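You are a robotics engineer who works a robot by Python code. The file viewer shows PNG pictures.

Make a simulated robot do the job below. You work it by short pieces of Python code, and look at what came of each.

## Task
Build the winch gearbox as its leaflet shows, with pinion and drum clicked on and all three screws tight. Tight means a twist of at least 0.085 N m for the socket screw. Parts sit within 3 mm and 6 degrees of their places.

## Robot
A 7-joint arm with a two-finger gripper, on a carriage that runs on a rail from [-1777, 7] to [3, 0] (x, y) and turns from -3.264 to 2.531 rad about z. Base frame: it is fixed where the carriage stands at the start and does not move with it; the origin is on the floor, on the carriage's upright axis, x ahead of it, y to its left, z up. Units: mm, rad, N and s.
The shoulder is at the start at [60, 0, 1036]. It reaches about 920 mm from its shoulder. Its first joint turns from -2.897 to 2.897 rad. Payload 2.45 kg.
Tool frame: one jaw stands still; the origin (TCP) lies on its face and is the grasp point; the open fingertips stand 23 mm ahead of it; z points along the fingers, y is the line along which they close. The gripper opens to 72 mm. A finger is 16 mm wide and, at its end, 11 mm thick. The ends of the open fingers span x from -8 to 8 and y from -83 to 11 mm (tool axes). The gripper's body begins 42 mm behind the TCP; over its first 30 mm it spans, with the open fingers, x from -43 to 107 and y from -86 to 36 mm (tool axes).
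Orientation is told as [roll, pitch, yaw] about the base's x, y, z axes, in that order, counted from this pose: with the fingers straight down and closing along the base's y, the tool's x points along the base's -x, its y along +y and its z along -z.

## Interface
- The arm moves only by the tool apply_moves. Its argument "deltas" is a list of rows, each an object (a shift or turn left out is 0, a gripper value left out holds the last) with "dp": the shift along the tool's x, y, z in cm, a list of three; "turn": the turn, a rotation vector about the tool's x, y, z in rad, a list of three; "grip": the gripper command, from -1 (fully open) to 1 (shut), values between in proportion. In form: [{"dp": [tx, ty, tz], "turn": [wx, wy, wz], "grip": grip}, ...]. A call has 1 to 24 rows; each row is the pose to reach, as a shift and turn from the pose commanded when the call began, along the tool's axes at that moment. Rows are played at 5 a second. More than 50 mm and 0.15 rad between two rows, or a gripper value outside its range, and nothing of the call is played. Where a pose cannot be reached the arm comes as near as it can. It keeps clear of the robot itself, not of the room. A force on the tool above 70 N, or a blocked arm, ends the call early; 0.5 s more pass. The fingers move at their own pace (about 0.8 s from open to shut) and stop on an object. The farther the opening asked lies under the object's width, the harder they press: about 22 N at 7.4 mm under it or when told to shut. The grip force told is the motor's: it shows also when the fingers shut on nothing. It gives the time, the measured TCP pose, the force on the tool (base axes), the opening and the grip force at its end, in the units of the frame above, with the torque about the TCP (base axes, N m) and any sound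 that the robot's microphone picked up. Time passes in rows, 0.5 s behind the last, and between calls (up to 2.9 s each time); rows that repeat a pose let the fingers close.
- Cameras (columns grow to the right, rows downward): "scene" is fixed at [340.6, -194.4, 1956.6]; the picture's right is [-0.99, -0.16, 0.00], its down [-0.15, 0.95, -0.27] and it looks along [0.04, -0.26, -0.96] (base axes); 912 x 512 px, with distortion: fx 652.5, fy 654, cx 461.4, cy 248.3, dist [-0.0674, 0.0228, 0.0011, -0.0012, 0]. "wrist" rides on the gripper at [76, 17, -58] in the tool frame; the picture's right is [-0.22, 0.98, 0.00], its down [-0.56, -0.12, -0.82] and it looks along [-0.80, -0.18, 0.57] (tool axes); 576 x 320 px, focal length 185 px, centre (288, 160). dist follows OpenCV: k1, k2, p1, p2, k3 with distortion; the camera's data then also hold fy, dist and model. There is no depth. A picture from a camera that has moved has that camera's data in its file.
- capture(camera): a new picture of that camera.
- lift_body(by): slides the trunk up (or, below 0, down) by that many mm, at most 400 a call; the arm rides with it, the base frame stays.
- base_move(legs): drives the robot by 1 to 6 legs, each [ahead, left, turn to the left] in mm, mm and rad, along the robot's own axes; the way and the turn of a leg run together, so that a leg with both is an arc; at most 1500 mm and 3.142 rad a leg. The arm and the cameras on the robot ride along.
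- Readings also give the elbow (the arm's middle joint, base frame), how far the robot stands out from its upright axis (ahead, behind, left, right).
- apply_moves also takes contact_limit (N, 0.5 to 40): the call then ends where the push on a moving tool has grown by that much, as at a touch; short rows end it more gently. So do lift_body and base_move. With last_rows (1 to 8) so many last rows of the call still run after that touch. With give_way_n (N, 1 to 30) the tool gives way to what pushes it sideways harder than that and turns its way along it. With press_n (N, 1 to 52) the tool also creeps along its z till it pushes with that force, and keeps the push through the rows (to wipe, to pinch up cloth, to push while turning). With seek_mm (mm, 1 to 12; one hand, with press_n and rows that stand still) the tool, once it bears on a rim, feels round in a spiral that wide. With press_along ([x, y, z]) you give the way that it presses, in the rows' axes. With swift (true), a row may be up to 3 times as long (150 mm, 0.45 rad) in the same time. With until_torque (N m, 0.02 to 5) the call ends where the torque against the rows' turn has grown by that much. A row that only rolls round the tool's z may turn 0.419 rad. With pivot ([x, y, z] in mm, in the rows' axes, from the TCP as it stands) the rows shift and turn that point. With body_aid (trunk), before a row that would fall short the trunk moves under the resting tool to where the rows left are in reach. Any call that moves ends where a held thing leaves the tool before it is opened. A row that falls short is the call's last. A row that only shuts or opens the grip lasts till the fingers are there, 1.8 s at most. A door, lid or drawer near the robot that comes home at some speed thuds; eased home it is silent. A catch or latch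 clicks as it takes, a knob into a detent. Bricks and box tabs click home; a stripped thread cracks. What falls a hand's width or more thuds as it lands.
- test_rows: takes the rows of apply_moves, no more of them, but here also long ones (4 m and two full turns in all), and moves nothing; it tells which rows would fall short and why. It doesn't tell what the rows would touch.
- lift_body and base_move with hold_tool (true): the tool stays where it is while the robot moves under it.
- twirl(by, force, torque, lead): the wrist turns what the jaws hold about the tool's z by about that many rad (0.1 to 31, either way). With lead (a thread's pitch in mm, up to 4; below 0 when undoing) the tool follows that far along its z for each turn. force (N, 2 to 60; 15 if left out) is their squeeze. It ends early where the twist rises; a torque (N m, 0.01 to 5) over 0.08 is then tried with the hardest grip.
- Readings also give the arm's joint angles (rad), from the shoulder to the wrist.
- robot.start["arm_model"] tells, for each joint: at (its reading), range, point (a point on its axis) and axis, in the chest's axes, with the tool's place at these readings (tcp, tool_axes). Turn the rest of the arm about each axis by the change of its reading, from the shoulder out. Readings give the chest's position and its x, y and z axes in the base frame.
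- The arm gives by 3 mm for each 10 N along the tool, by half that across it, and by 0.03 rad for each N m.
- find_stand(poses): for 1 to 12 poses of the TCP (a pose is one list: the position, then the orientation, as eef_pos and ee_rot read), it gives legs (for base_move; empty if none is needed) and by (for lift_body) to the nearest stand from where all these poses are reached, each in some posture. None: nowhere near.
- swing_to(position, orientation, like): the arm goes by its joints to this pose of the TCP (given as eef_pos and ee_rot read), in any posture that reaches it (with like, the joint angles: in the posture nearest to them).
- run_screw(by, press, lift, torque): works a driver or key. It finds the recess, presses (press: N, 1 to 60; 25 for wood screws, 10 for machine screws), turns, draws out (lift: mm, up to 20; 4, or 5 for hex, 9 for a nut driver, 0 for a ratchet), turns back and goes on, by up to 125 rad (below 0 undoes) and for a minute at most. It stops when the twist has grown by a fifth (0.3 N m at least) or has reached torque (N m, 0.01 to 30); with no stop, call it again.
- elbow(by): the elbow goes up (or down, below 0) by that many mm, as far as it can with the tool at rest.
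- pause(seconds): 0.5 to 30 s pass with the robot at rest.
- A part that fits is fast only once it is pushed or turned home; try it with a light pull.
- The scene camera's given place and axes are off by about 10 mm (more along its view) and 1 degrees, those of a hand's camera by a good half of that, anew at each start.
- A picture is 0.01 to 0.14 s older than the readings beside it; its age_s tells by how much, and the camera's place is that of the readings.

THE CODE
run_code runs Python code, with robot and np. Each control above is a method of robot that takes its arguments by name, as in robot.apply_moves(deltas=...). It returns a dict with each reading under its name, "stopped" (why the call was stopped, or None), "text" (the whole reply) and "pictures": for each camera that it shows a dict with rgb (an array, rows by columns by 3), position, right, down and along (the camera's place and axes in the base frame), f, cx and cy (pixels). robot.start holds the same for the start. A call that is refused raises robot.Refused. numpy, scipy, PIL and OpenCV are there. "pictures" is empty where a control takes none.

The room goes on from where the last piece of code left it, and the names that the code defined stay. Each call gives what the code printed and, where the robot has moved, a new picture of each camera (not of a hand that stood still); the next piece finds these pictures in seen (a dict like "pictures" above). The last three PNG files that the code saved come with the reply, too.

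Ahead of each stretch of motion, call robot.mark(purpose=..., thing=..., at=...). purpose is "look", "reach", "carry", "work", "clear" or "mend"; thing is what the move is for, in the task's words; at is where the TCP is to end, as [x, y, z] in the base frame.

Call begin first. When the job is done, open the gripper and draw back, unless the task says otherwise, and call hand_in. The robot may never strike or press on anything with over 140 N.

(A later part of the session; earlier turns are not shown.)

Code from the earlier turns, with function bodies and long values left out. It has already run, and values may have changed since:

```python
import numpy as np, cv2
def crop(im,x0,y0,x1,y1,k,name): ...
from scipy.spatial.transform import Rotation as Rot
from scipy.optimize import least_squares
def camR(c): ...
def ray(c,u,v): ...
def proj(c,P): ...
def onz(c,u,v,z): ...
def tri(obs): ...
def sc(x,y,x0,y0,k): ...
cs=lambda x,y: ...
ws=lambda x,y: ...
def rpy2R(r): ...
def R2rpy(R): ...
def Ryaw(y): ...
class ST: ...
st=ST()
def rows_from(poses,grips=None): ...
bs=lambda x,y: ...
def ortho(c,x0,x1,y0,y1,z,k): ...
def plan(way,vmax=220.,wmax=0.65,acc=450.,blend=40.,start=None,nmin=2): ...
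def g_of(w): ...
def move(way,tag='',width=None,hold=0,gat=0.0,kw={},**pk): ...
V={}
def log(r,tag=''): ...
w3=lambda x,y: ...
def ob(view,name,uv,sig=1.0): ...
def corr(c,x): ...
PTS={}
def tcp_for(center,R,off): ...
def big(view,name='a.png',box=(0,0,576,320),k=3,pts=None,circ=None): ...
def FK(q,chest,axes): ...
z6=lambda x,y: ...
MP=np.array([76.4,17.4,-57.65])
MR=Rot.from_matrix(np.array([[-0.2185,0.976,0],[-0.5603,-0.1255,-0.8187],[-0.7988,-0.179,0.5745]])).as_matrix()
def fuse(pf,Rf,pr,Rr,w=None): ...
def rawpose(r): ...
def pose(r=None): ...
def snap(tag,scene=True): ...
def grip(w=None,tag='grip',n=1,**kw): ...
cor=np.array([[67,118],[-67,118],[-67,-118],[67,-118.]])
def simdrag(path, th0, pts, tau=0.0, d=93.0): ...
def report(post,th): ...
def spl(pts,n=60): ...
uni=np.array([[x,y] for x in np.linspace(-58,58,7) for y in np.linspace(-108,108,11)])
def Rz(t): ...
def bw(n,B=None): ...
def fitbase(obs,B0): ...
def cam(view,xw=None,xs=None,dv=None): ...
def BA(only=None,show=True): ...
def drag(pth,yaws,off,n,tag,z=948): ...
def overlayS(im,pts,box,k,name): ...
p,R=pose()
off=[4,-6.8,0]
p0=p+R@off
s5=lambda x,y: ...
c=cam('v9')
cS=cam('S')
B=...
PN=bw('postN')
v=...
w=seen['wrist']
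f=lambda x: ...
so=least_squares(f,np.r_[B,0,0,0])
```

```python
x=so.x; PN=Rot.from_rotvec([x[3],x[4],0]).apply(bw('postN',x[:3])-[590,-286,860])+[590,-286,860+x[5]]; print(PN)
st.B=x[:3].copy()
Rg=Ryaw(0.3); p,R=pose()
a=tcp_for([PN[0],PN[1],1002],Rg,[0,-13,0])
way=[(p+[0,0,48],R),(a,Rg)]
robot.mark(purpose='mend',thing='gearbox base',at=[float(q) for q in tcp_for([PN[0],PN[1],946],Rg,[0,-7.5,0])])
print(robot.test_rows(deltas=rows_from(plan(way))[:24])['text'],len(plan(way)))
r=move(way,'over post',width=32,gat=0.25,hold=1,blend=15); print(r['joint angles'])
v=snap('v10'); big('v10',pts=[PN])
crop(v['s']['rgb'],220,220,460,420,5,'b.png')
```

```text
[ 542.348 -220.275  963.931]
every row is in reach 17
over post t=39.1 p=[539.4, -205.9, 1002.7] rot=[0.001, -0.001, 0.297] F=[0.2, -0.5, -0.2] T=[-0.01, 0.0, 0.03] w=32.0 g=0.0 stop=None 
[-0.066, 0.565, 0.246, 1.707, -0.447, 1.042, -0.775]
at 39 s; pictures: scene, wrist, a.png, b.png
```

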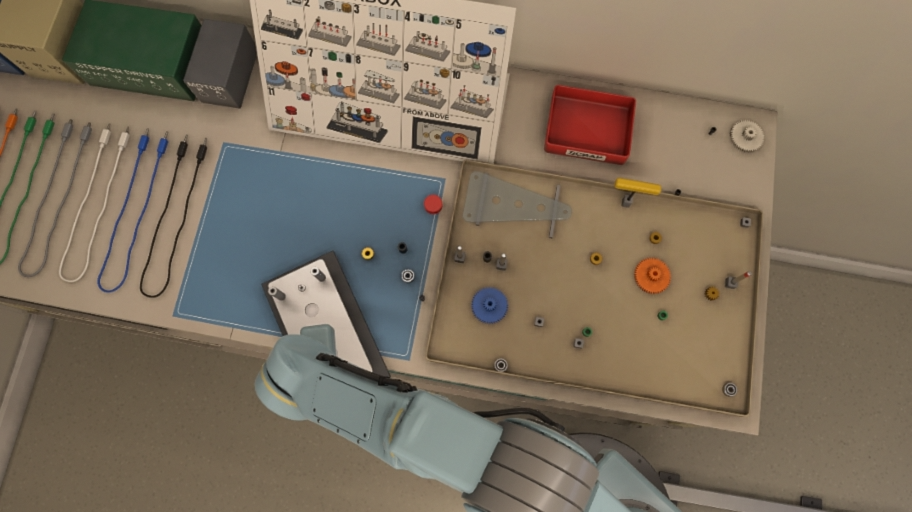

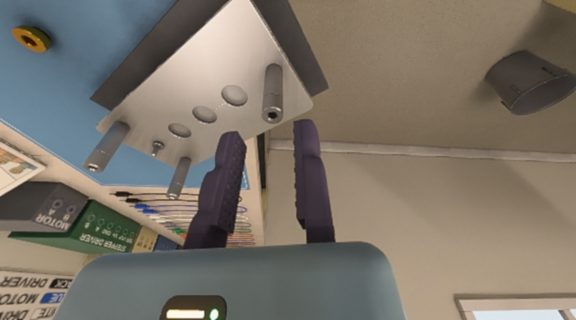

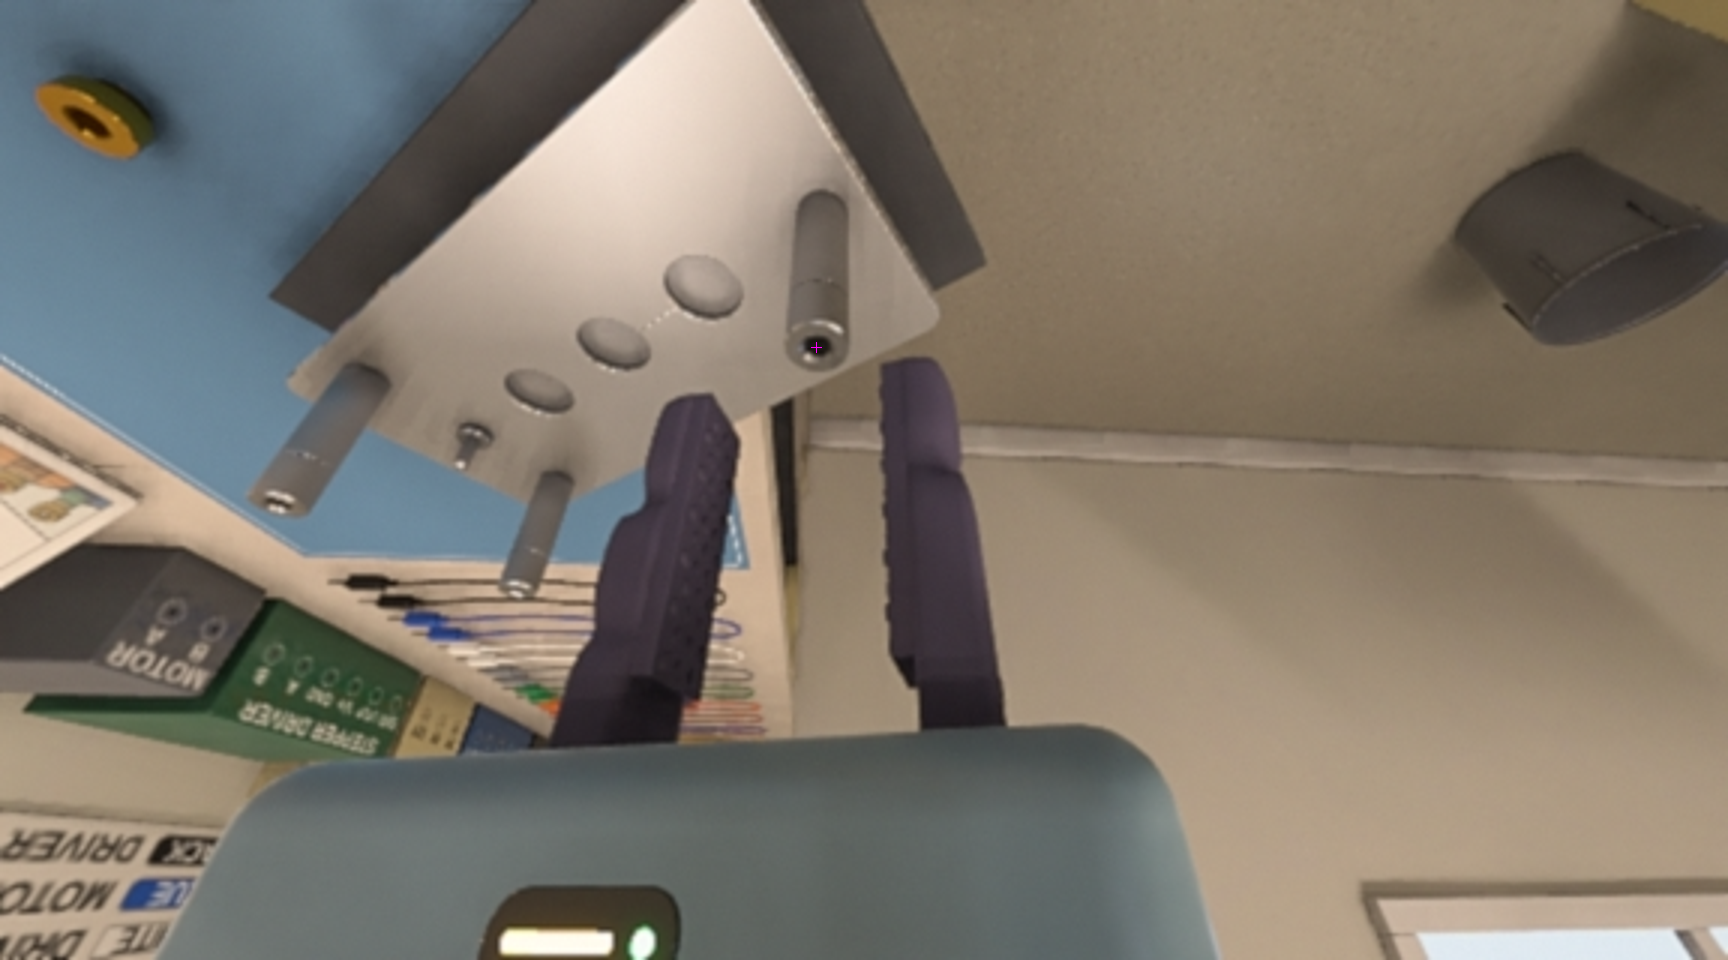

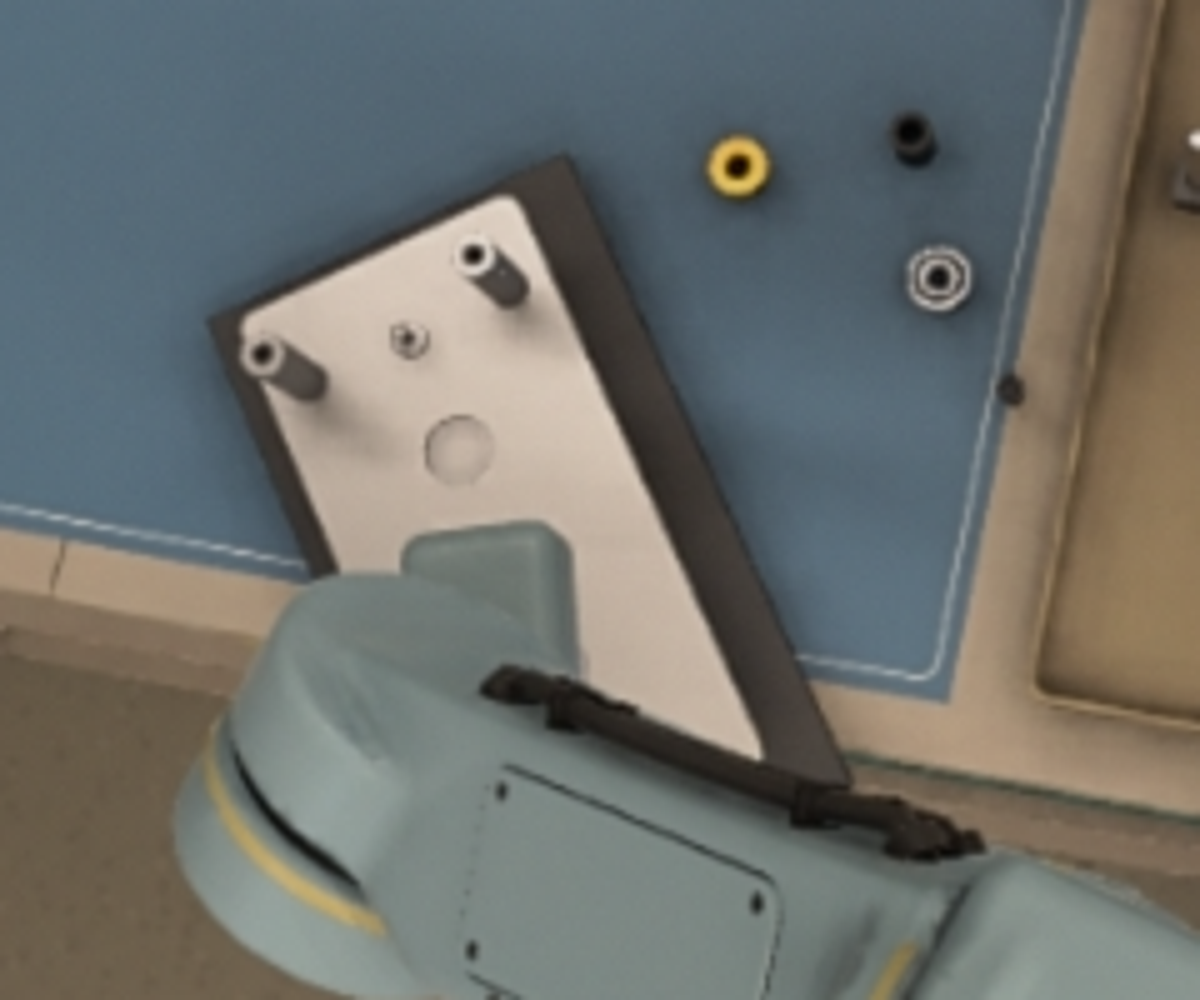

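```python
b=tcp_for([PN[0],PN[1]-0.4,945],Rg,[0,-7.6,0]); a=tcp_for([PN[0],PN[1],982],Rg,[0,-12,0])
r=move([(a,Rg),(b,Rg)],'down',vmax=90,width=24)
r=grip()
p,R=pose()
r=move([(p+[1.5,-2.5,11],Rg)],'lift',vmax=15,hold=1)
v=snap('v11'); big('v11')
```

```text
down t=40.5 p=[541.0, -214.7, 944.7] rot=[0.001, -0.001, 0.297] F=[-0.2, 0.9, 0.7] T=[-0.05, 0.0, 0.01] w=24.1 g=0.0 stop=None 
grip t=41.2 p=[540.9, -215.2, 944.3] rot=[-0.005, 0.001, 0.305] F=[-0.2, 0.6, -0.8] T=[-0.3, -0.06, -0.02] w=13.9 g=21.4 stop=None mean force: [-0.51, 0.16, 0.32]
lift t=42.6 p=[542.0, -215.8, 950.4] rot=[0.018, 0.003, 0.302] F=[1.8, -1.4, -13.4] T=[0.26, 0.17, 0.12] w=13.9 g=22.1 stop=None
at 43 s; pictures: scene, wrist, a.png
```

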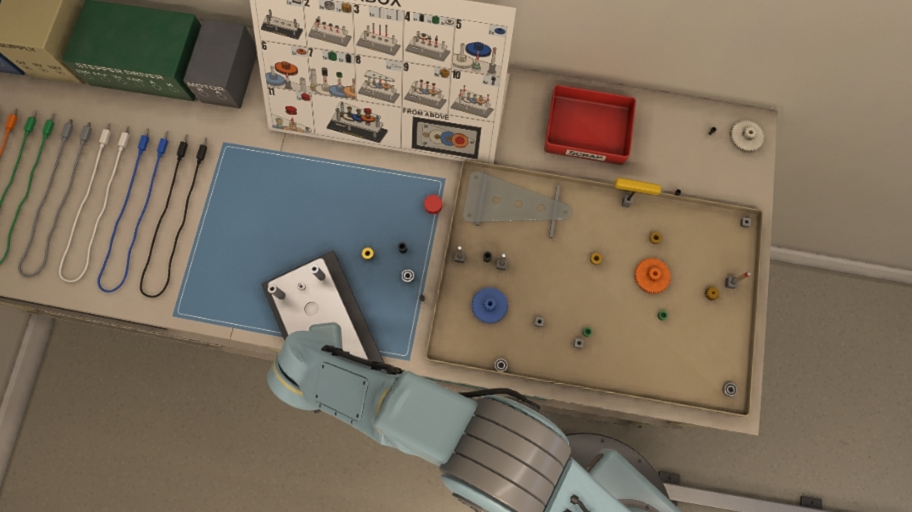

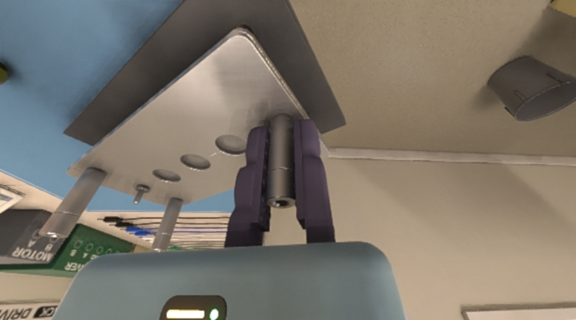

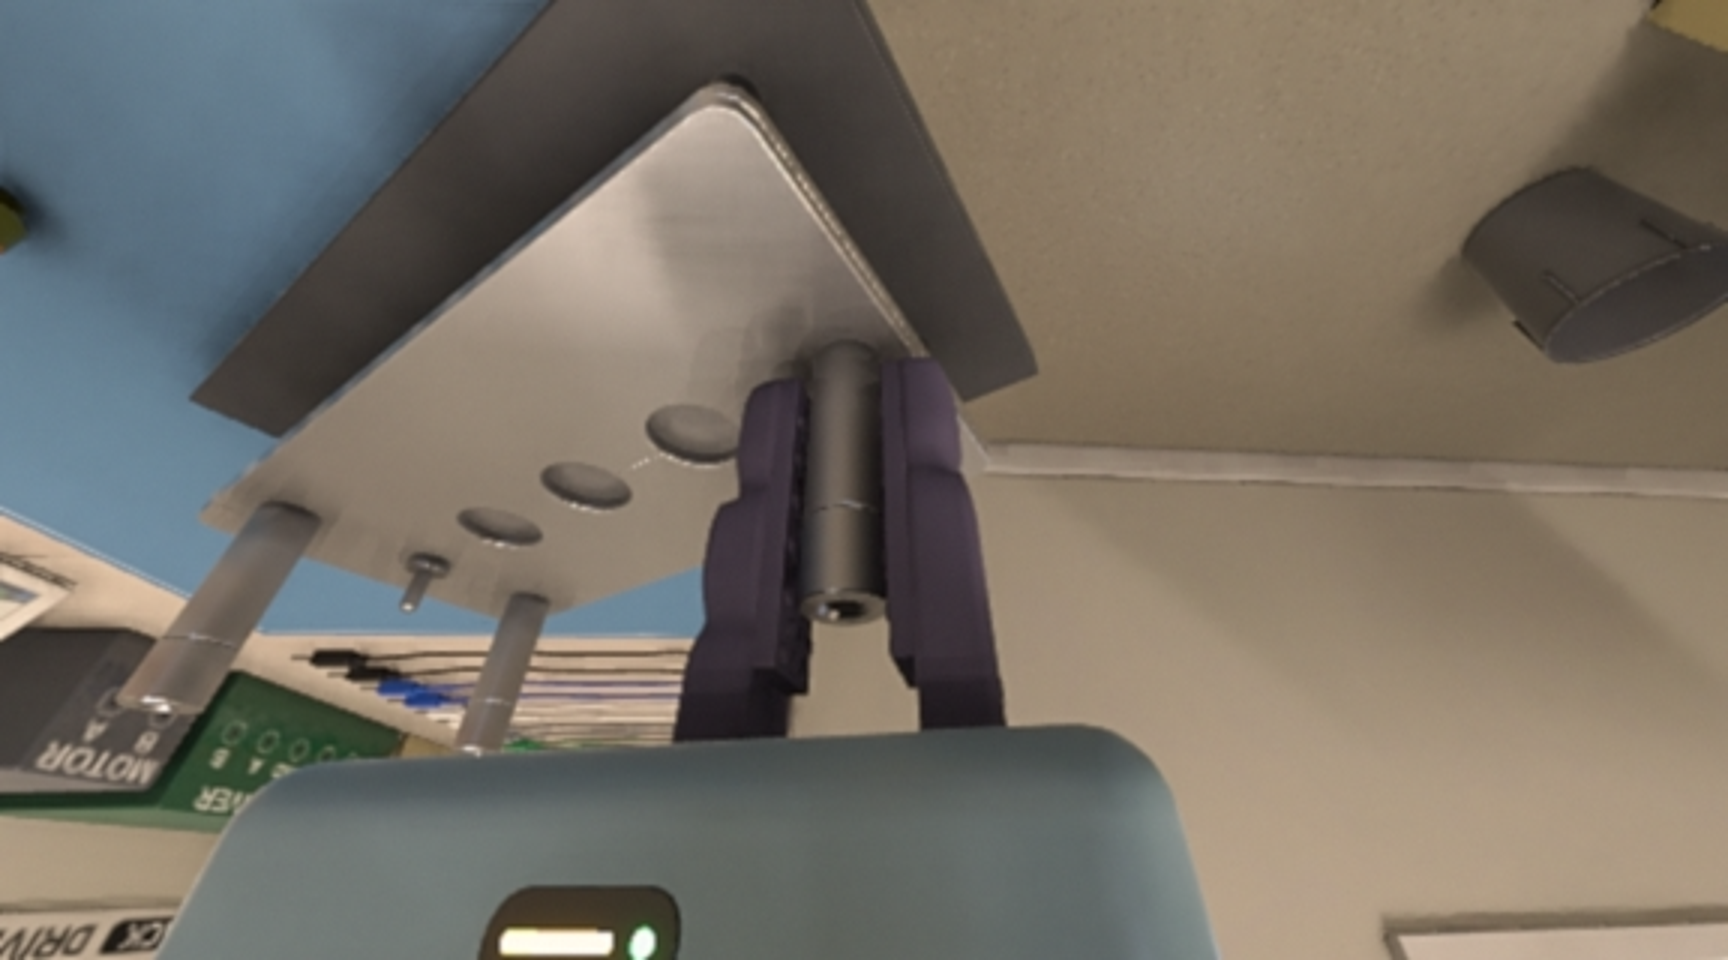

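```python
robot.mark(purpose='carry',thing='gearbox base',at=[512,-312,950])
p,R=pose(); off=np.array([0.5,-7,0]); p0=p+R@off; print(p0)
P=spl([p0[:2],(533,-268),(514,-319)],120)
th=simdrag(P,st.B[2],np.array([[55,-105.],[-55,-105]]),0); print(report(P[-1],th[-1]),[report(q,t)['bush3'] for q,t in list(zip(P,th))[::20]])
tilt=Rot.from_matrix(R@Ryaw(0.302).T).as_matrix()
ps=[]
for u in np.arange(1,21)/20:
    i=int(u*119); d=th[i]-th[0]; Rr=Rz(d)@R
    ps.append((tcp_for([P[i,0],P[i,1],950.5+2.5*min(1,u*4)],Rr,off),Rr))
r=log(robot.apply_moves(deltas=rows_from(ps),contact_limit=22),'swing')
v=snap('v12'); big('v12'); crop(v['s']['rgb'],220,220,460,420,5,'b.png')
```

```text
[ 542.572 -222.484  951.363]
{'C': array([ 596., -364.]), 'th': np.float64(61.0), 'rL': np.float64(769.0), 'rR': np.float64(772.0), 'xmin': np.float64(460.0), 'bush3': np.float64(10.0), 'brgC': np.float64(23.0), 'scr3': np.float64(15.0)} [np.float64(42.0), np.float64(41.0), np.float64(38.0), np.float64(33.0), np.float64(27.0), np.float64(19.0)]
swing t=47.2 p=[510.6, -314.0, 953.3] rot=[0.018, 0.002, 0.737] F=[0.0, 2.3, -13.5] T=[0.34, 0.35, -0.09] w=13.7 g=21.8 stop=None
at 47 s; pictures: scene, wrist, a.png, b.png
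```

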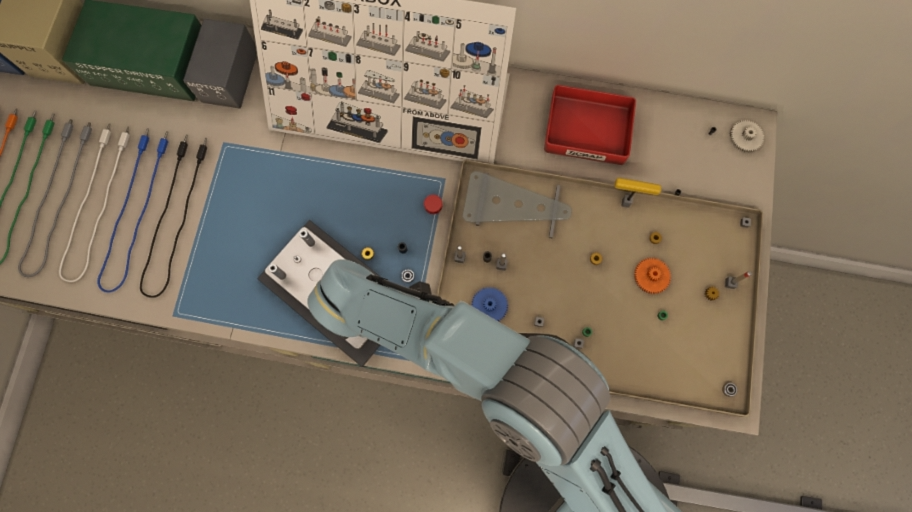

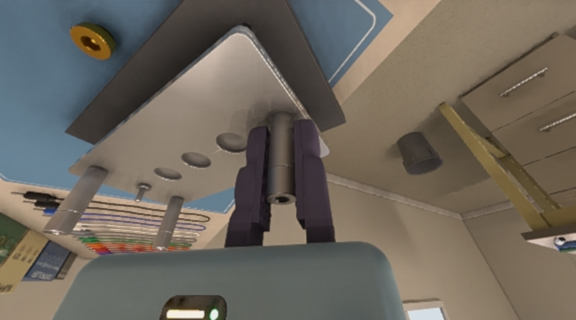

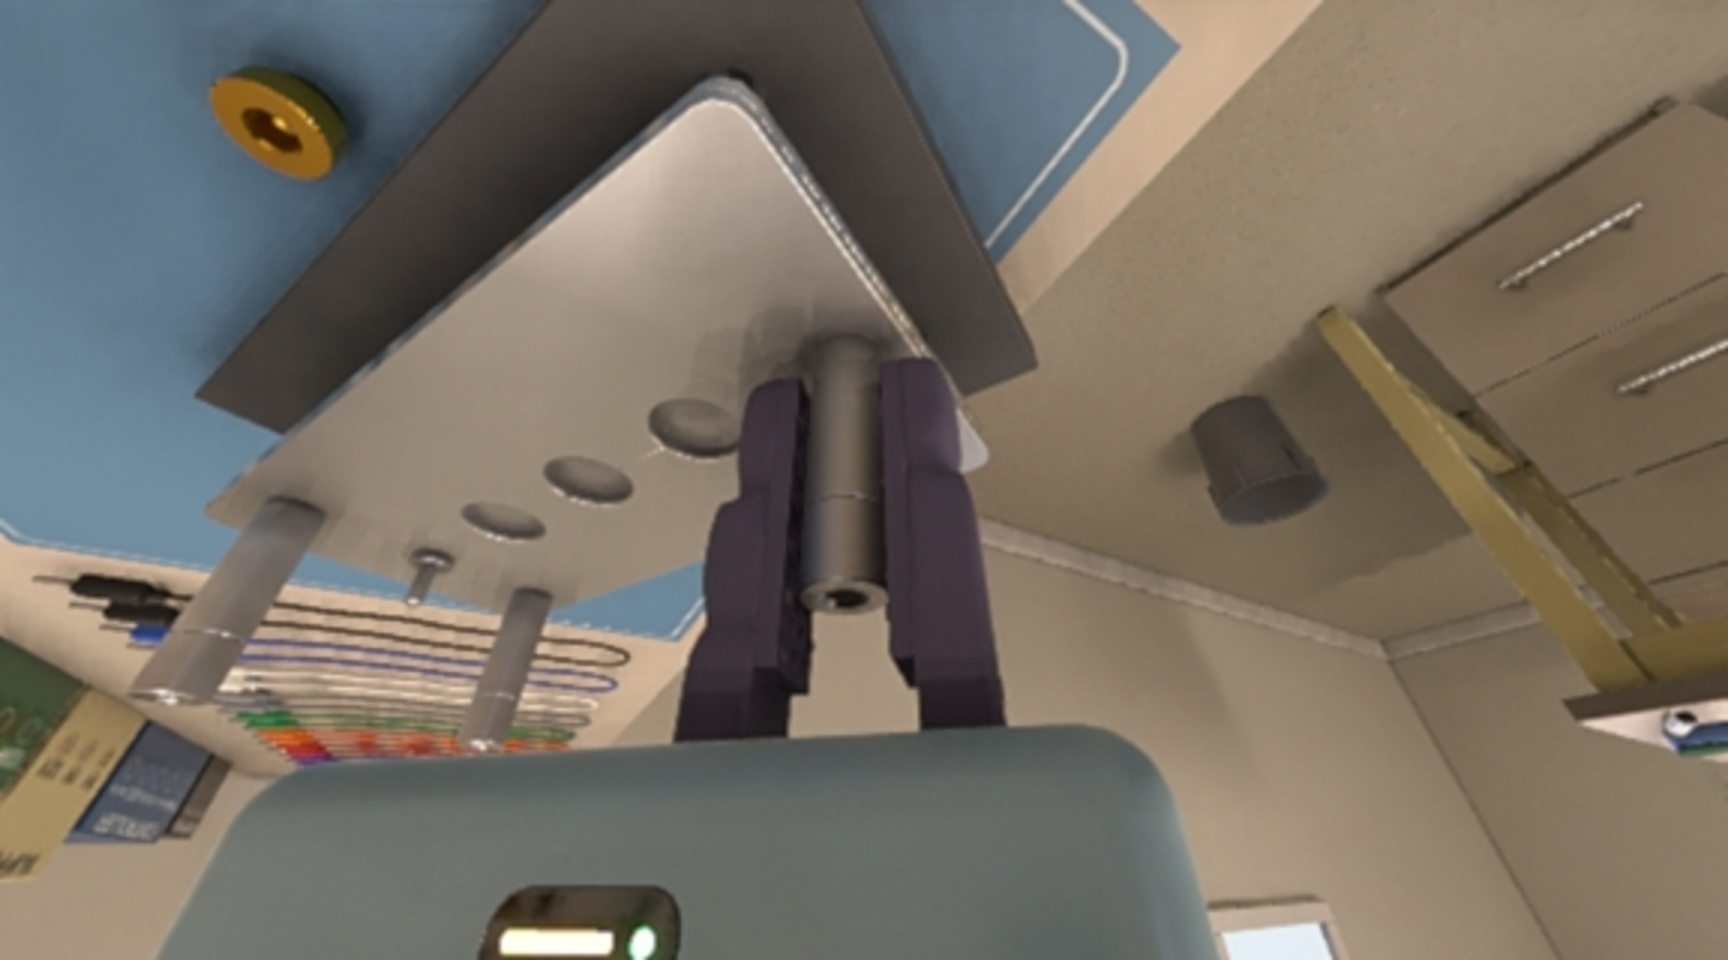

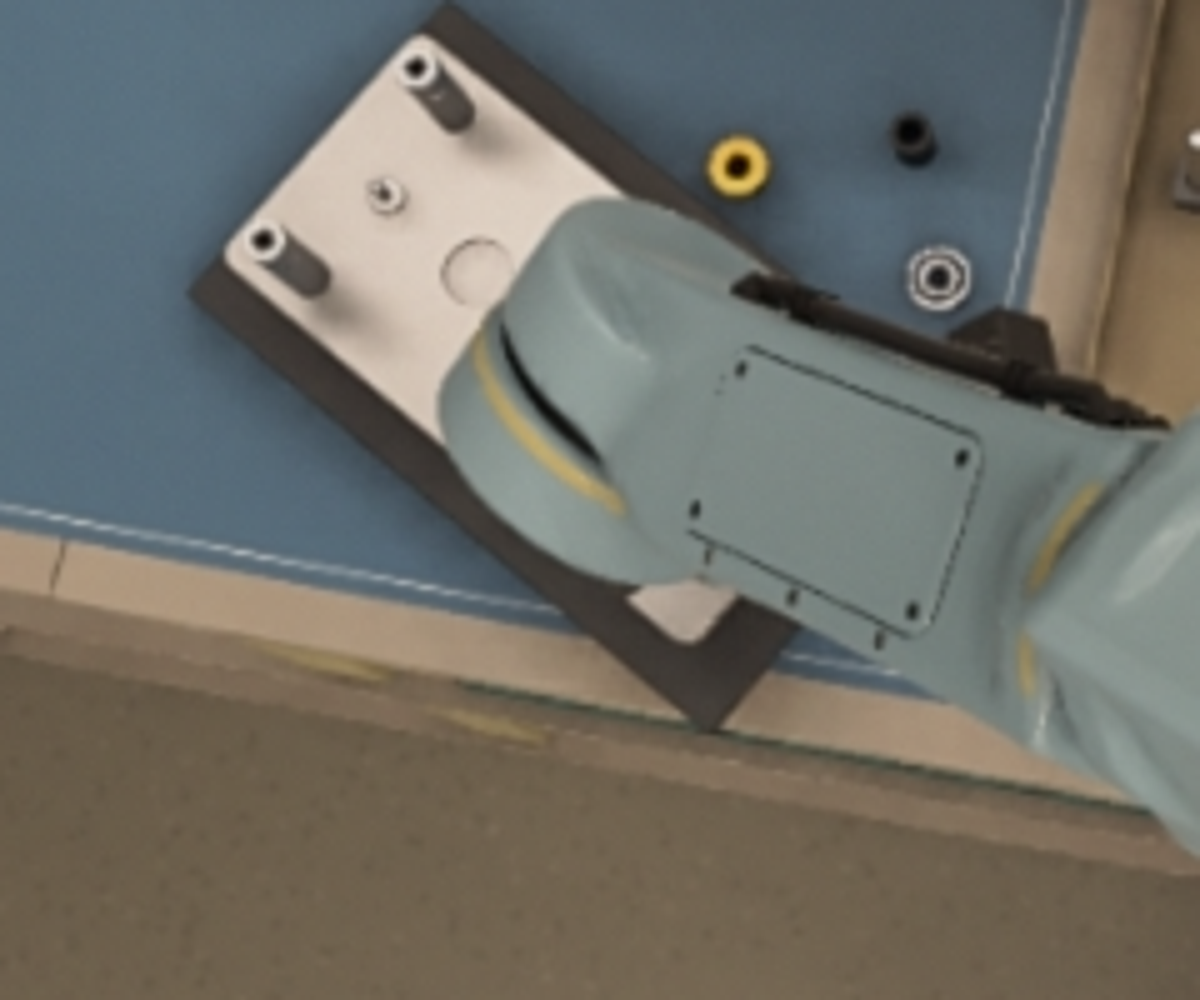

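```python
s5=lambda x,y: sc(x,y,220,220,5)
c=cam('v12'); cS=cam('S')
obs=[(c,'seat1',w3(503,521)),(c,'seat2',w3(589,480)),(c,'postN',w3(845,597)),(c,'dark2',w3(196,396)),(c,'dark4',w3(1039,366)),(c,'postR',w3(169,696)),(cS,'postL',s5(263,240)),(cS,'postR',s5(416,66)),(cS,'dark1',s5(188,293)),(cS,'dark2',s5(447,2)),(cS,'dark4',s5(712,733))]
f=lambda x: np.concatenate([proj(cc,Rot.from_rotvec([x[3],x[4],0]).apply(bw(n,x[:3])-[x[0],x[1],860])+[x[0],x[1],860+x[5]])[0]-uv for cc,n,uv in obs])
so=least_squares(f,[585,-360,1.06,0,0,0]); print(so.x,np.degrees(so.x[2]),so.fun.round(1))
st.B=so.x[:3].copy()
scr3,e=tri([(cS,*s5(1011,388)),(cam('v9'),*w3(714,516)),(cam('v1'),*w3(1228,320))]); print('scr3',scr3,e); PTS['scr3']=scr3
print('key',tri([(cS,*sc(305,608,600,110,8)),(cam('v1'),*w3(488,396))]),'holder',tri([(cS,*sc(228,714,600,110,8)),(cam('v1'),*w3(534,314))]))
PN=bw('postN'); print(PN, report(PN[:2],st.B[2]), bw('dark4'),bw('dark3'))
for tg in [(-14,3),(-15,0),(-12,-2)]:
    P=spl([PN[:2],PN[:2]+np.array(tg)/2,PN[:2]+tg],30); th=simdrag(P,st.B[2],np.array([[55,-105.],[-55,-105]]),0)
    Rm=Rz(th[-1])[:2,:2]; print(tg,report(P[-1],th[-1]),'corner4',P[-1]+Rm@[67.9,25.8])
```

```text
[ 584.185 -358.209    1.076    0.01     0.02     3.53 ] 61.62631767213484 [-0.   0.  -0.2 -0.  -0.3 -0.  -0.2 -0.9 -0.5 -0.3 -0.5  0.5  0.2  1.1 -0.1  1.3 -0.1  1.3 -0.2  0.5 -1.   0.8]
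scr3 [ 444.248 -378.451  879.435] [array([ 0.1, -0.2]), array([ 0.1, -0. ]), array([ 0.2, -0.1])]
key (array([ 121.289, -609.94 ,  950.506]), [array([0.4, 0.1]), array([0.5, 0.1])]) holder (array([ 122.532, -608.007,  889.108]), [array([0.4, 0. ]), array([0.4, 0.1])])
[ 511.205 -318.79   967.595] {'C': array([ 593., -363.]), 'th': np.float64(62.0), 'rL': np.float64(766.0), 'rR': np.float64(769.0), 'xmin': np.float64(457.0), 'bush3': np.float64(10.0), 'brgC': np.float64(21.0), 'scr3': np.float64(13.0)} [ 520.779 -246.834  872.217] [ 456.28  -366.269  871.97 ]
(-14, 3) {'C': array([ 580., -358.]), 'th': np.float64(63.0), 'rL': np.float64(751.0), 'rR': np.float64(756.0), 'xmin': np.float64(444.0), 'bush3': np.float64(8.0), 'brgC': np.float64(18.0), 'scr3': np.float64(8.0)} corner4 [ 505.359 -243.613]
(-15, 0) {'C': array([ 580., -360.]), 'th': np.float64(64.0), 'rL': np.float64(751.0), 'rR': np.float64(757.0), 'xmin': np.float64(444.0), 'bush3': np.float64(6.0), 'brgC': np.float64(15.0), 'scr3': np.float64(5.0)} corner4 [ 503.258 -246.497]
(-12, -2) {'C': array([ 583., -362.]), 'th': np.float64(64.0), 'rL': np.float64(755.0), 'rR': np.float64(761.0), 'xmin': np.float64(447.0), 'bush3': np.float64(6.0), 'brgC': np.float64(15.0), 'scr3': np.float64(4.0)} corner4 [ 506.117 -248.483]
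at 47 s; pictures: none, as the robot has not moved
```

```python
p,R=pose(); R2=Ryaw(0.76)
post=p+R@off
a=tcp_for(post+[-14,1.5,0],R2,off); b=a+[0,0,-9.5]
r=move([(a,Rot.from_rotvec([0.005,0.012,0]).as_matrix()@R2),(b,Rot.from_rotvec([0.005,0.008,0]).as_matrix()@R2)],'set down',vmax=20,blend=3,hold=1)
v=snap('v13'); big('v13'); crop(v['s']['rgb'],220,210,460,410,5,'b.png')
```

```text
set down t=48.8 p=[496.8, -313.2, 950.1] rot=[-0.001, 0.002, 0.767] F=[0.2, -2.1, -0.5] T=[0.33, 0.04, 0.02] w=13.9 g=21.7 stop=None
at 49 s; pictures: scene, wrist, a.png, b.png
```

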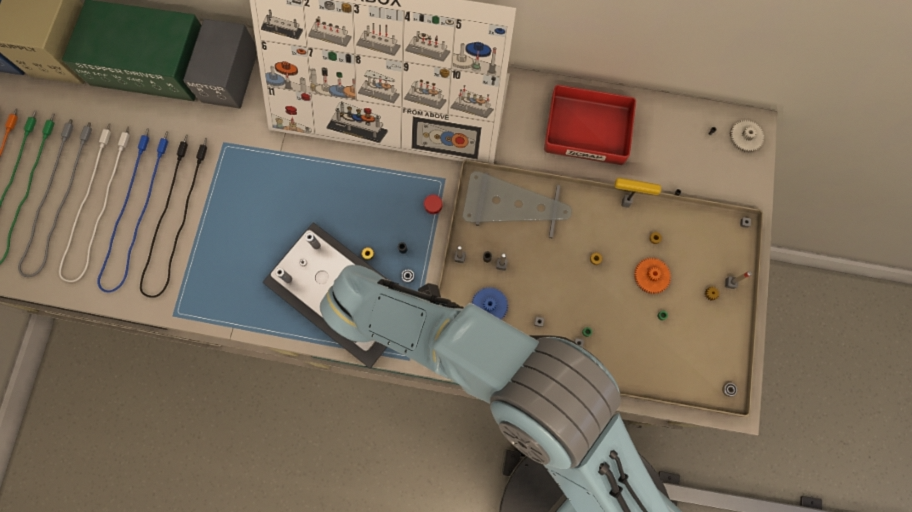

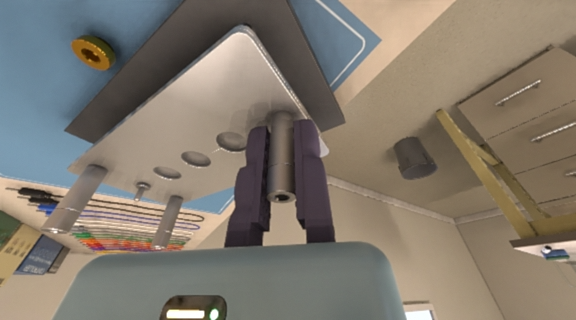

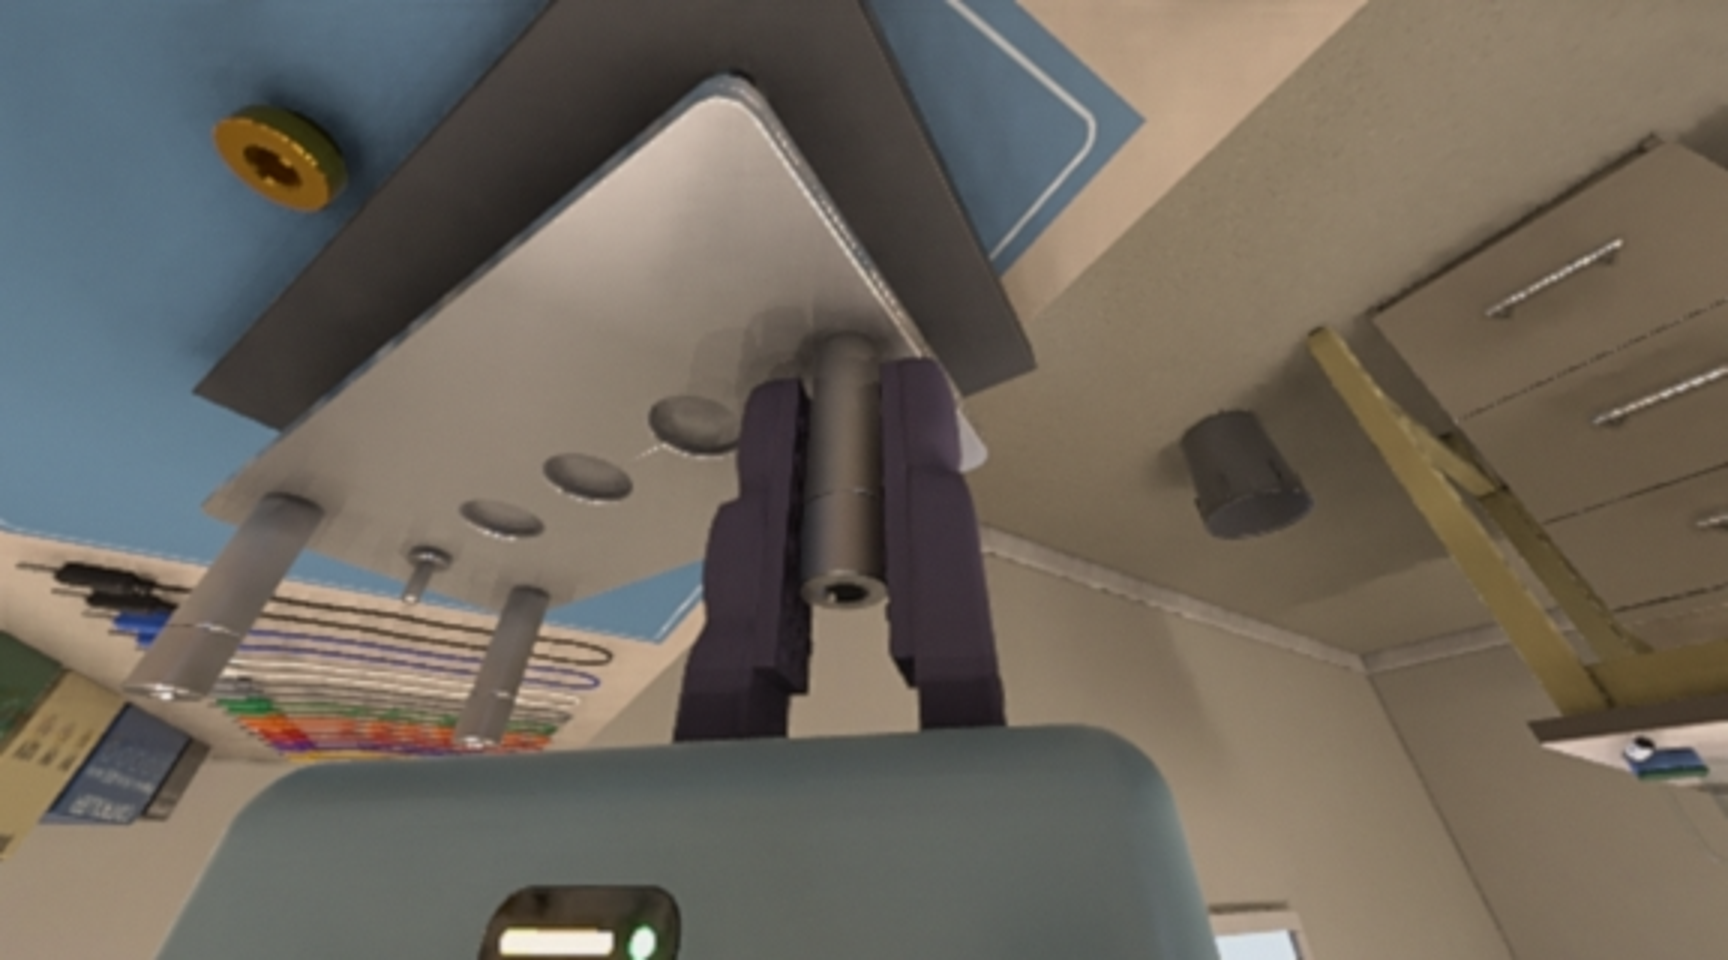

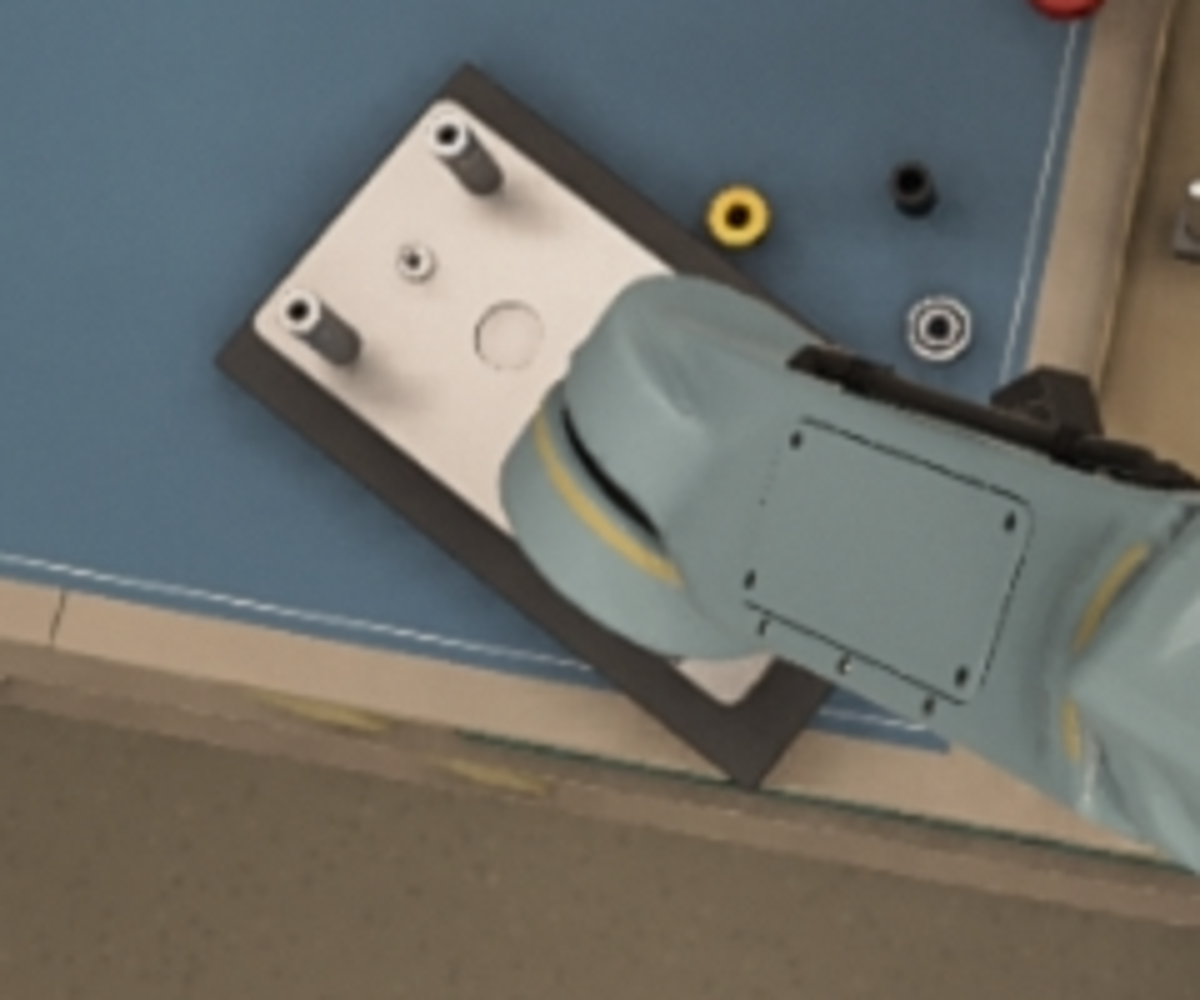

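```python
robot.mark(purpose='clear',thing='gearbox base',at=[496,-312,1018])
p,R=pose()
r=log(robot.apply_moves(deltas=rows_from([(p+R@[0,1.5,0],Ryaw(0.765)),(p+R@[0,3,0],Ryaw(0.765))],[g_of(34)]*2)),'open')
r=log(robot.lift_body(by=66),'trunk'); print(r['trunk travel left (down, up)'],r['chest position'],r['joint angles'])
v=snap('v14'); big('v14')
Rg=Ryaw(1.3); C=PTS['brgC']
robot.mark(purpose='reach',thing='bearing',at=[float(q) for q in tcp_for([C[0],C[1],887],Rg,[0,-12,0])])
a=tcp_for([C[0],C[1],925],Rg,[0,-15,0])
r=move([(a+[5,15,85],Ryaw(1.2)),(a,Rg)],'over brgC',hold=1,vmax=150)
v=snap('v15'); big('v15','b.png',circ=[(C,11)])
```

```text
open t=49.7 p=[493.9, -310.2, 948.1] rot=[-0.001, 0.002, 0.767] F=[0.3, 0.1, 0.4] T=[0.0, 0.03, 0.02] w=34.0 g=0.0 stop=None 
trunk t=51.0 p=[493.3, -311.0, 1013.2] rot=[-0.001, 0.002, 0.767] F=[-1.0, -1.3, 0.2] T=[-0.03, -0.01, 0.02] w=34.0 g=0.1 stop=None 
[-585.0, 5.0] [-1.5, -0.1, 1101.3] [0.209, 0.667, 0.337, 1.742, -0.538, 0.913, -1.314]
over brgC t=53.1 p=[464.1, -410.4, 927.2] rot=[-0.001, 0.001, 1.294] F=[0.7, 0.5, -0.2] T=[-0.01, 0.02, 0.0] w=34.0 g=0.1 stop=None
at 53 s; pictures: scene, wrist, a.png, b.png
```

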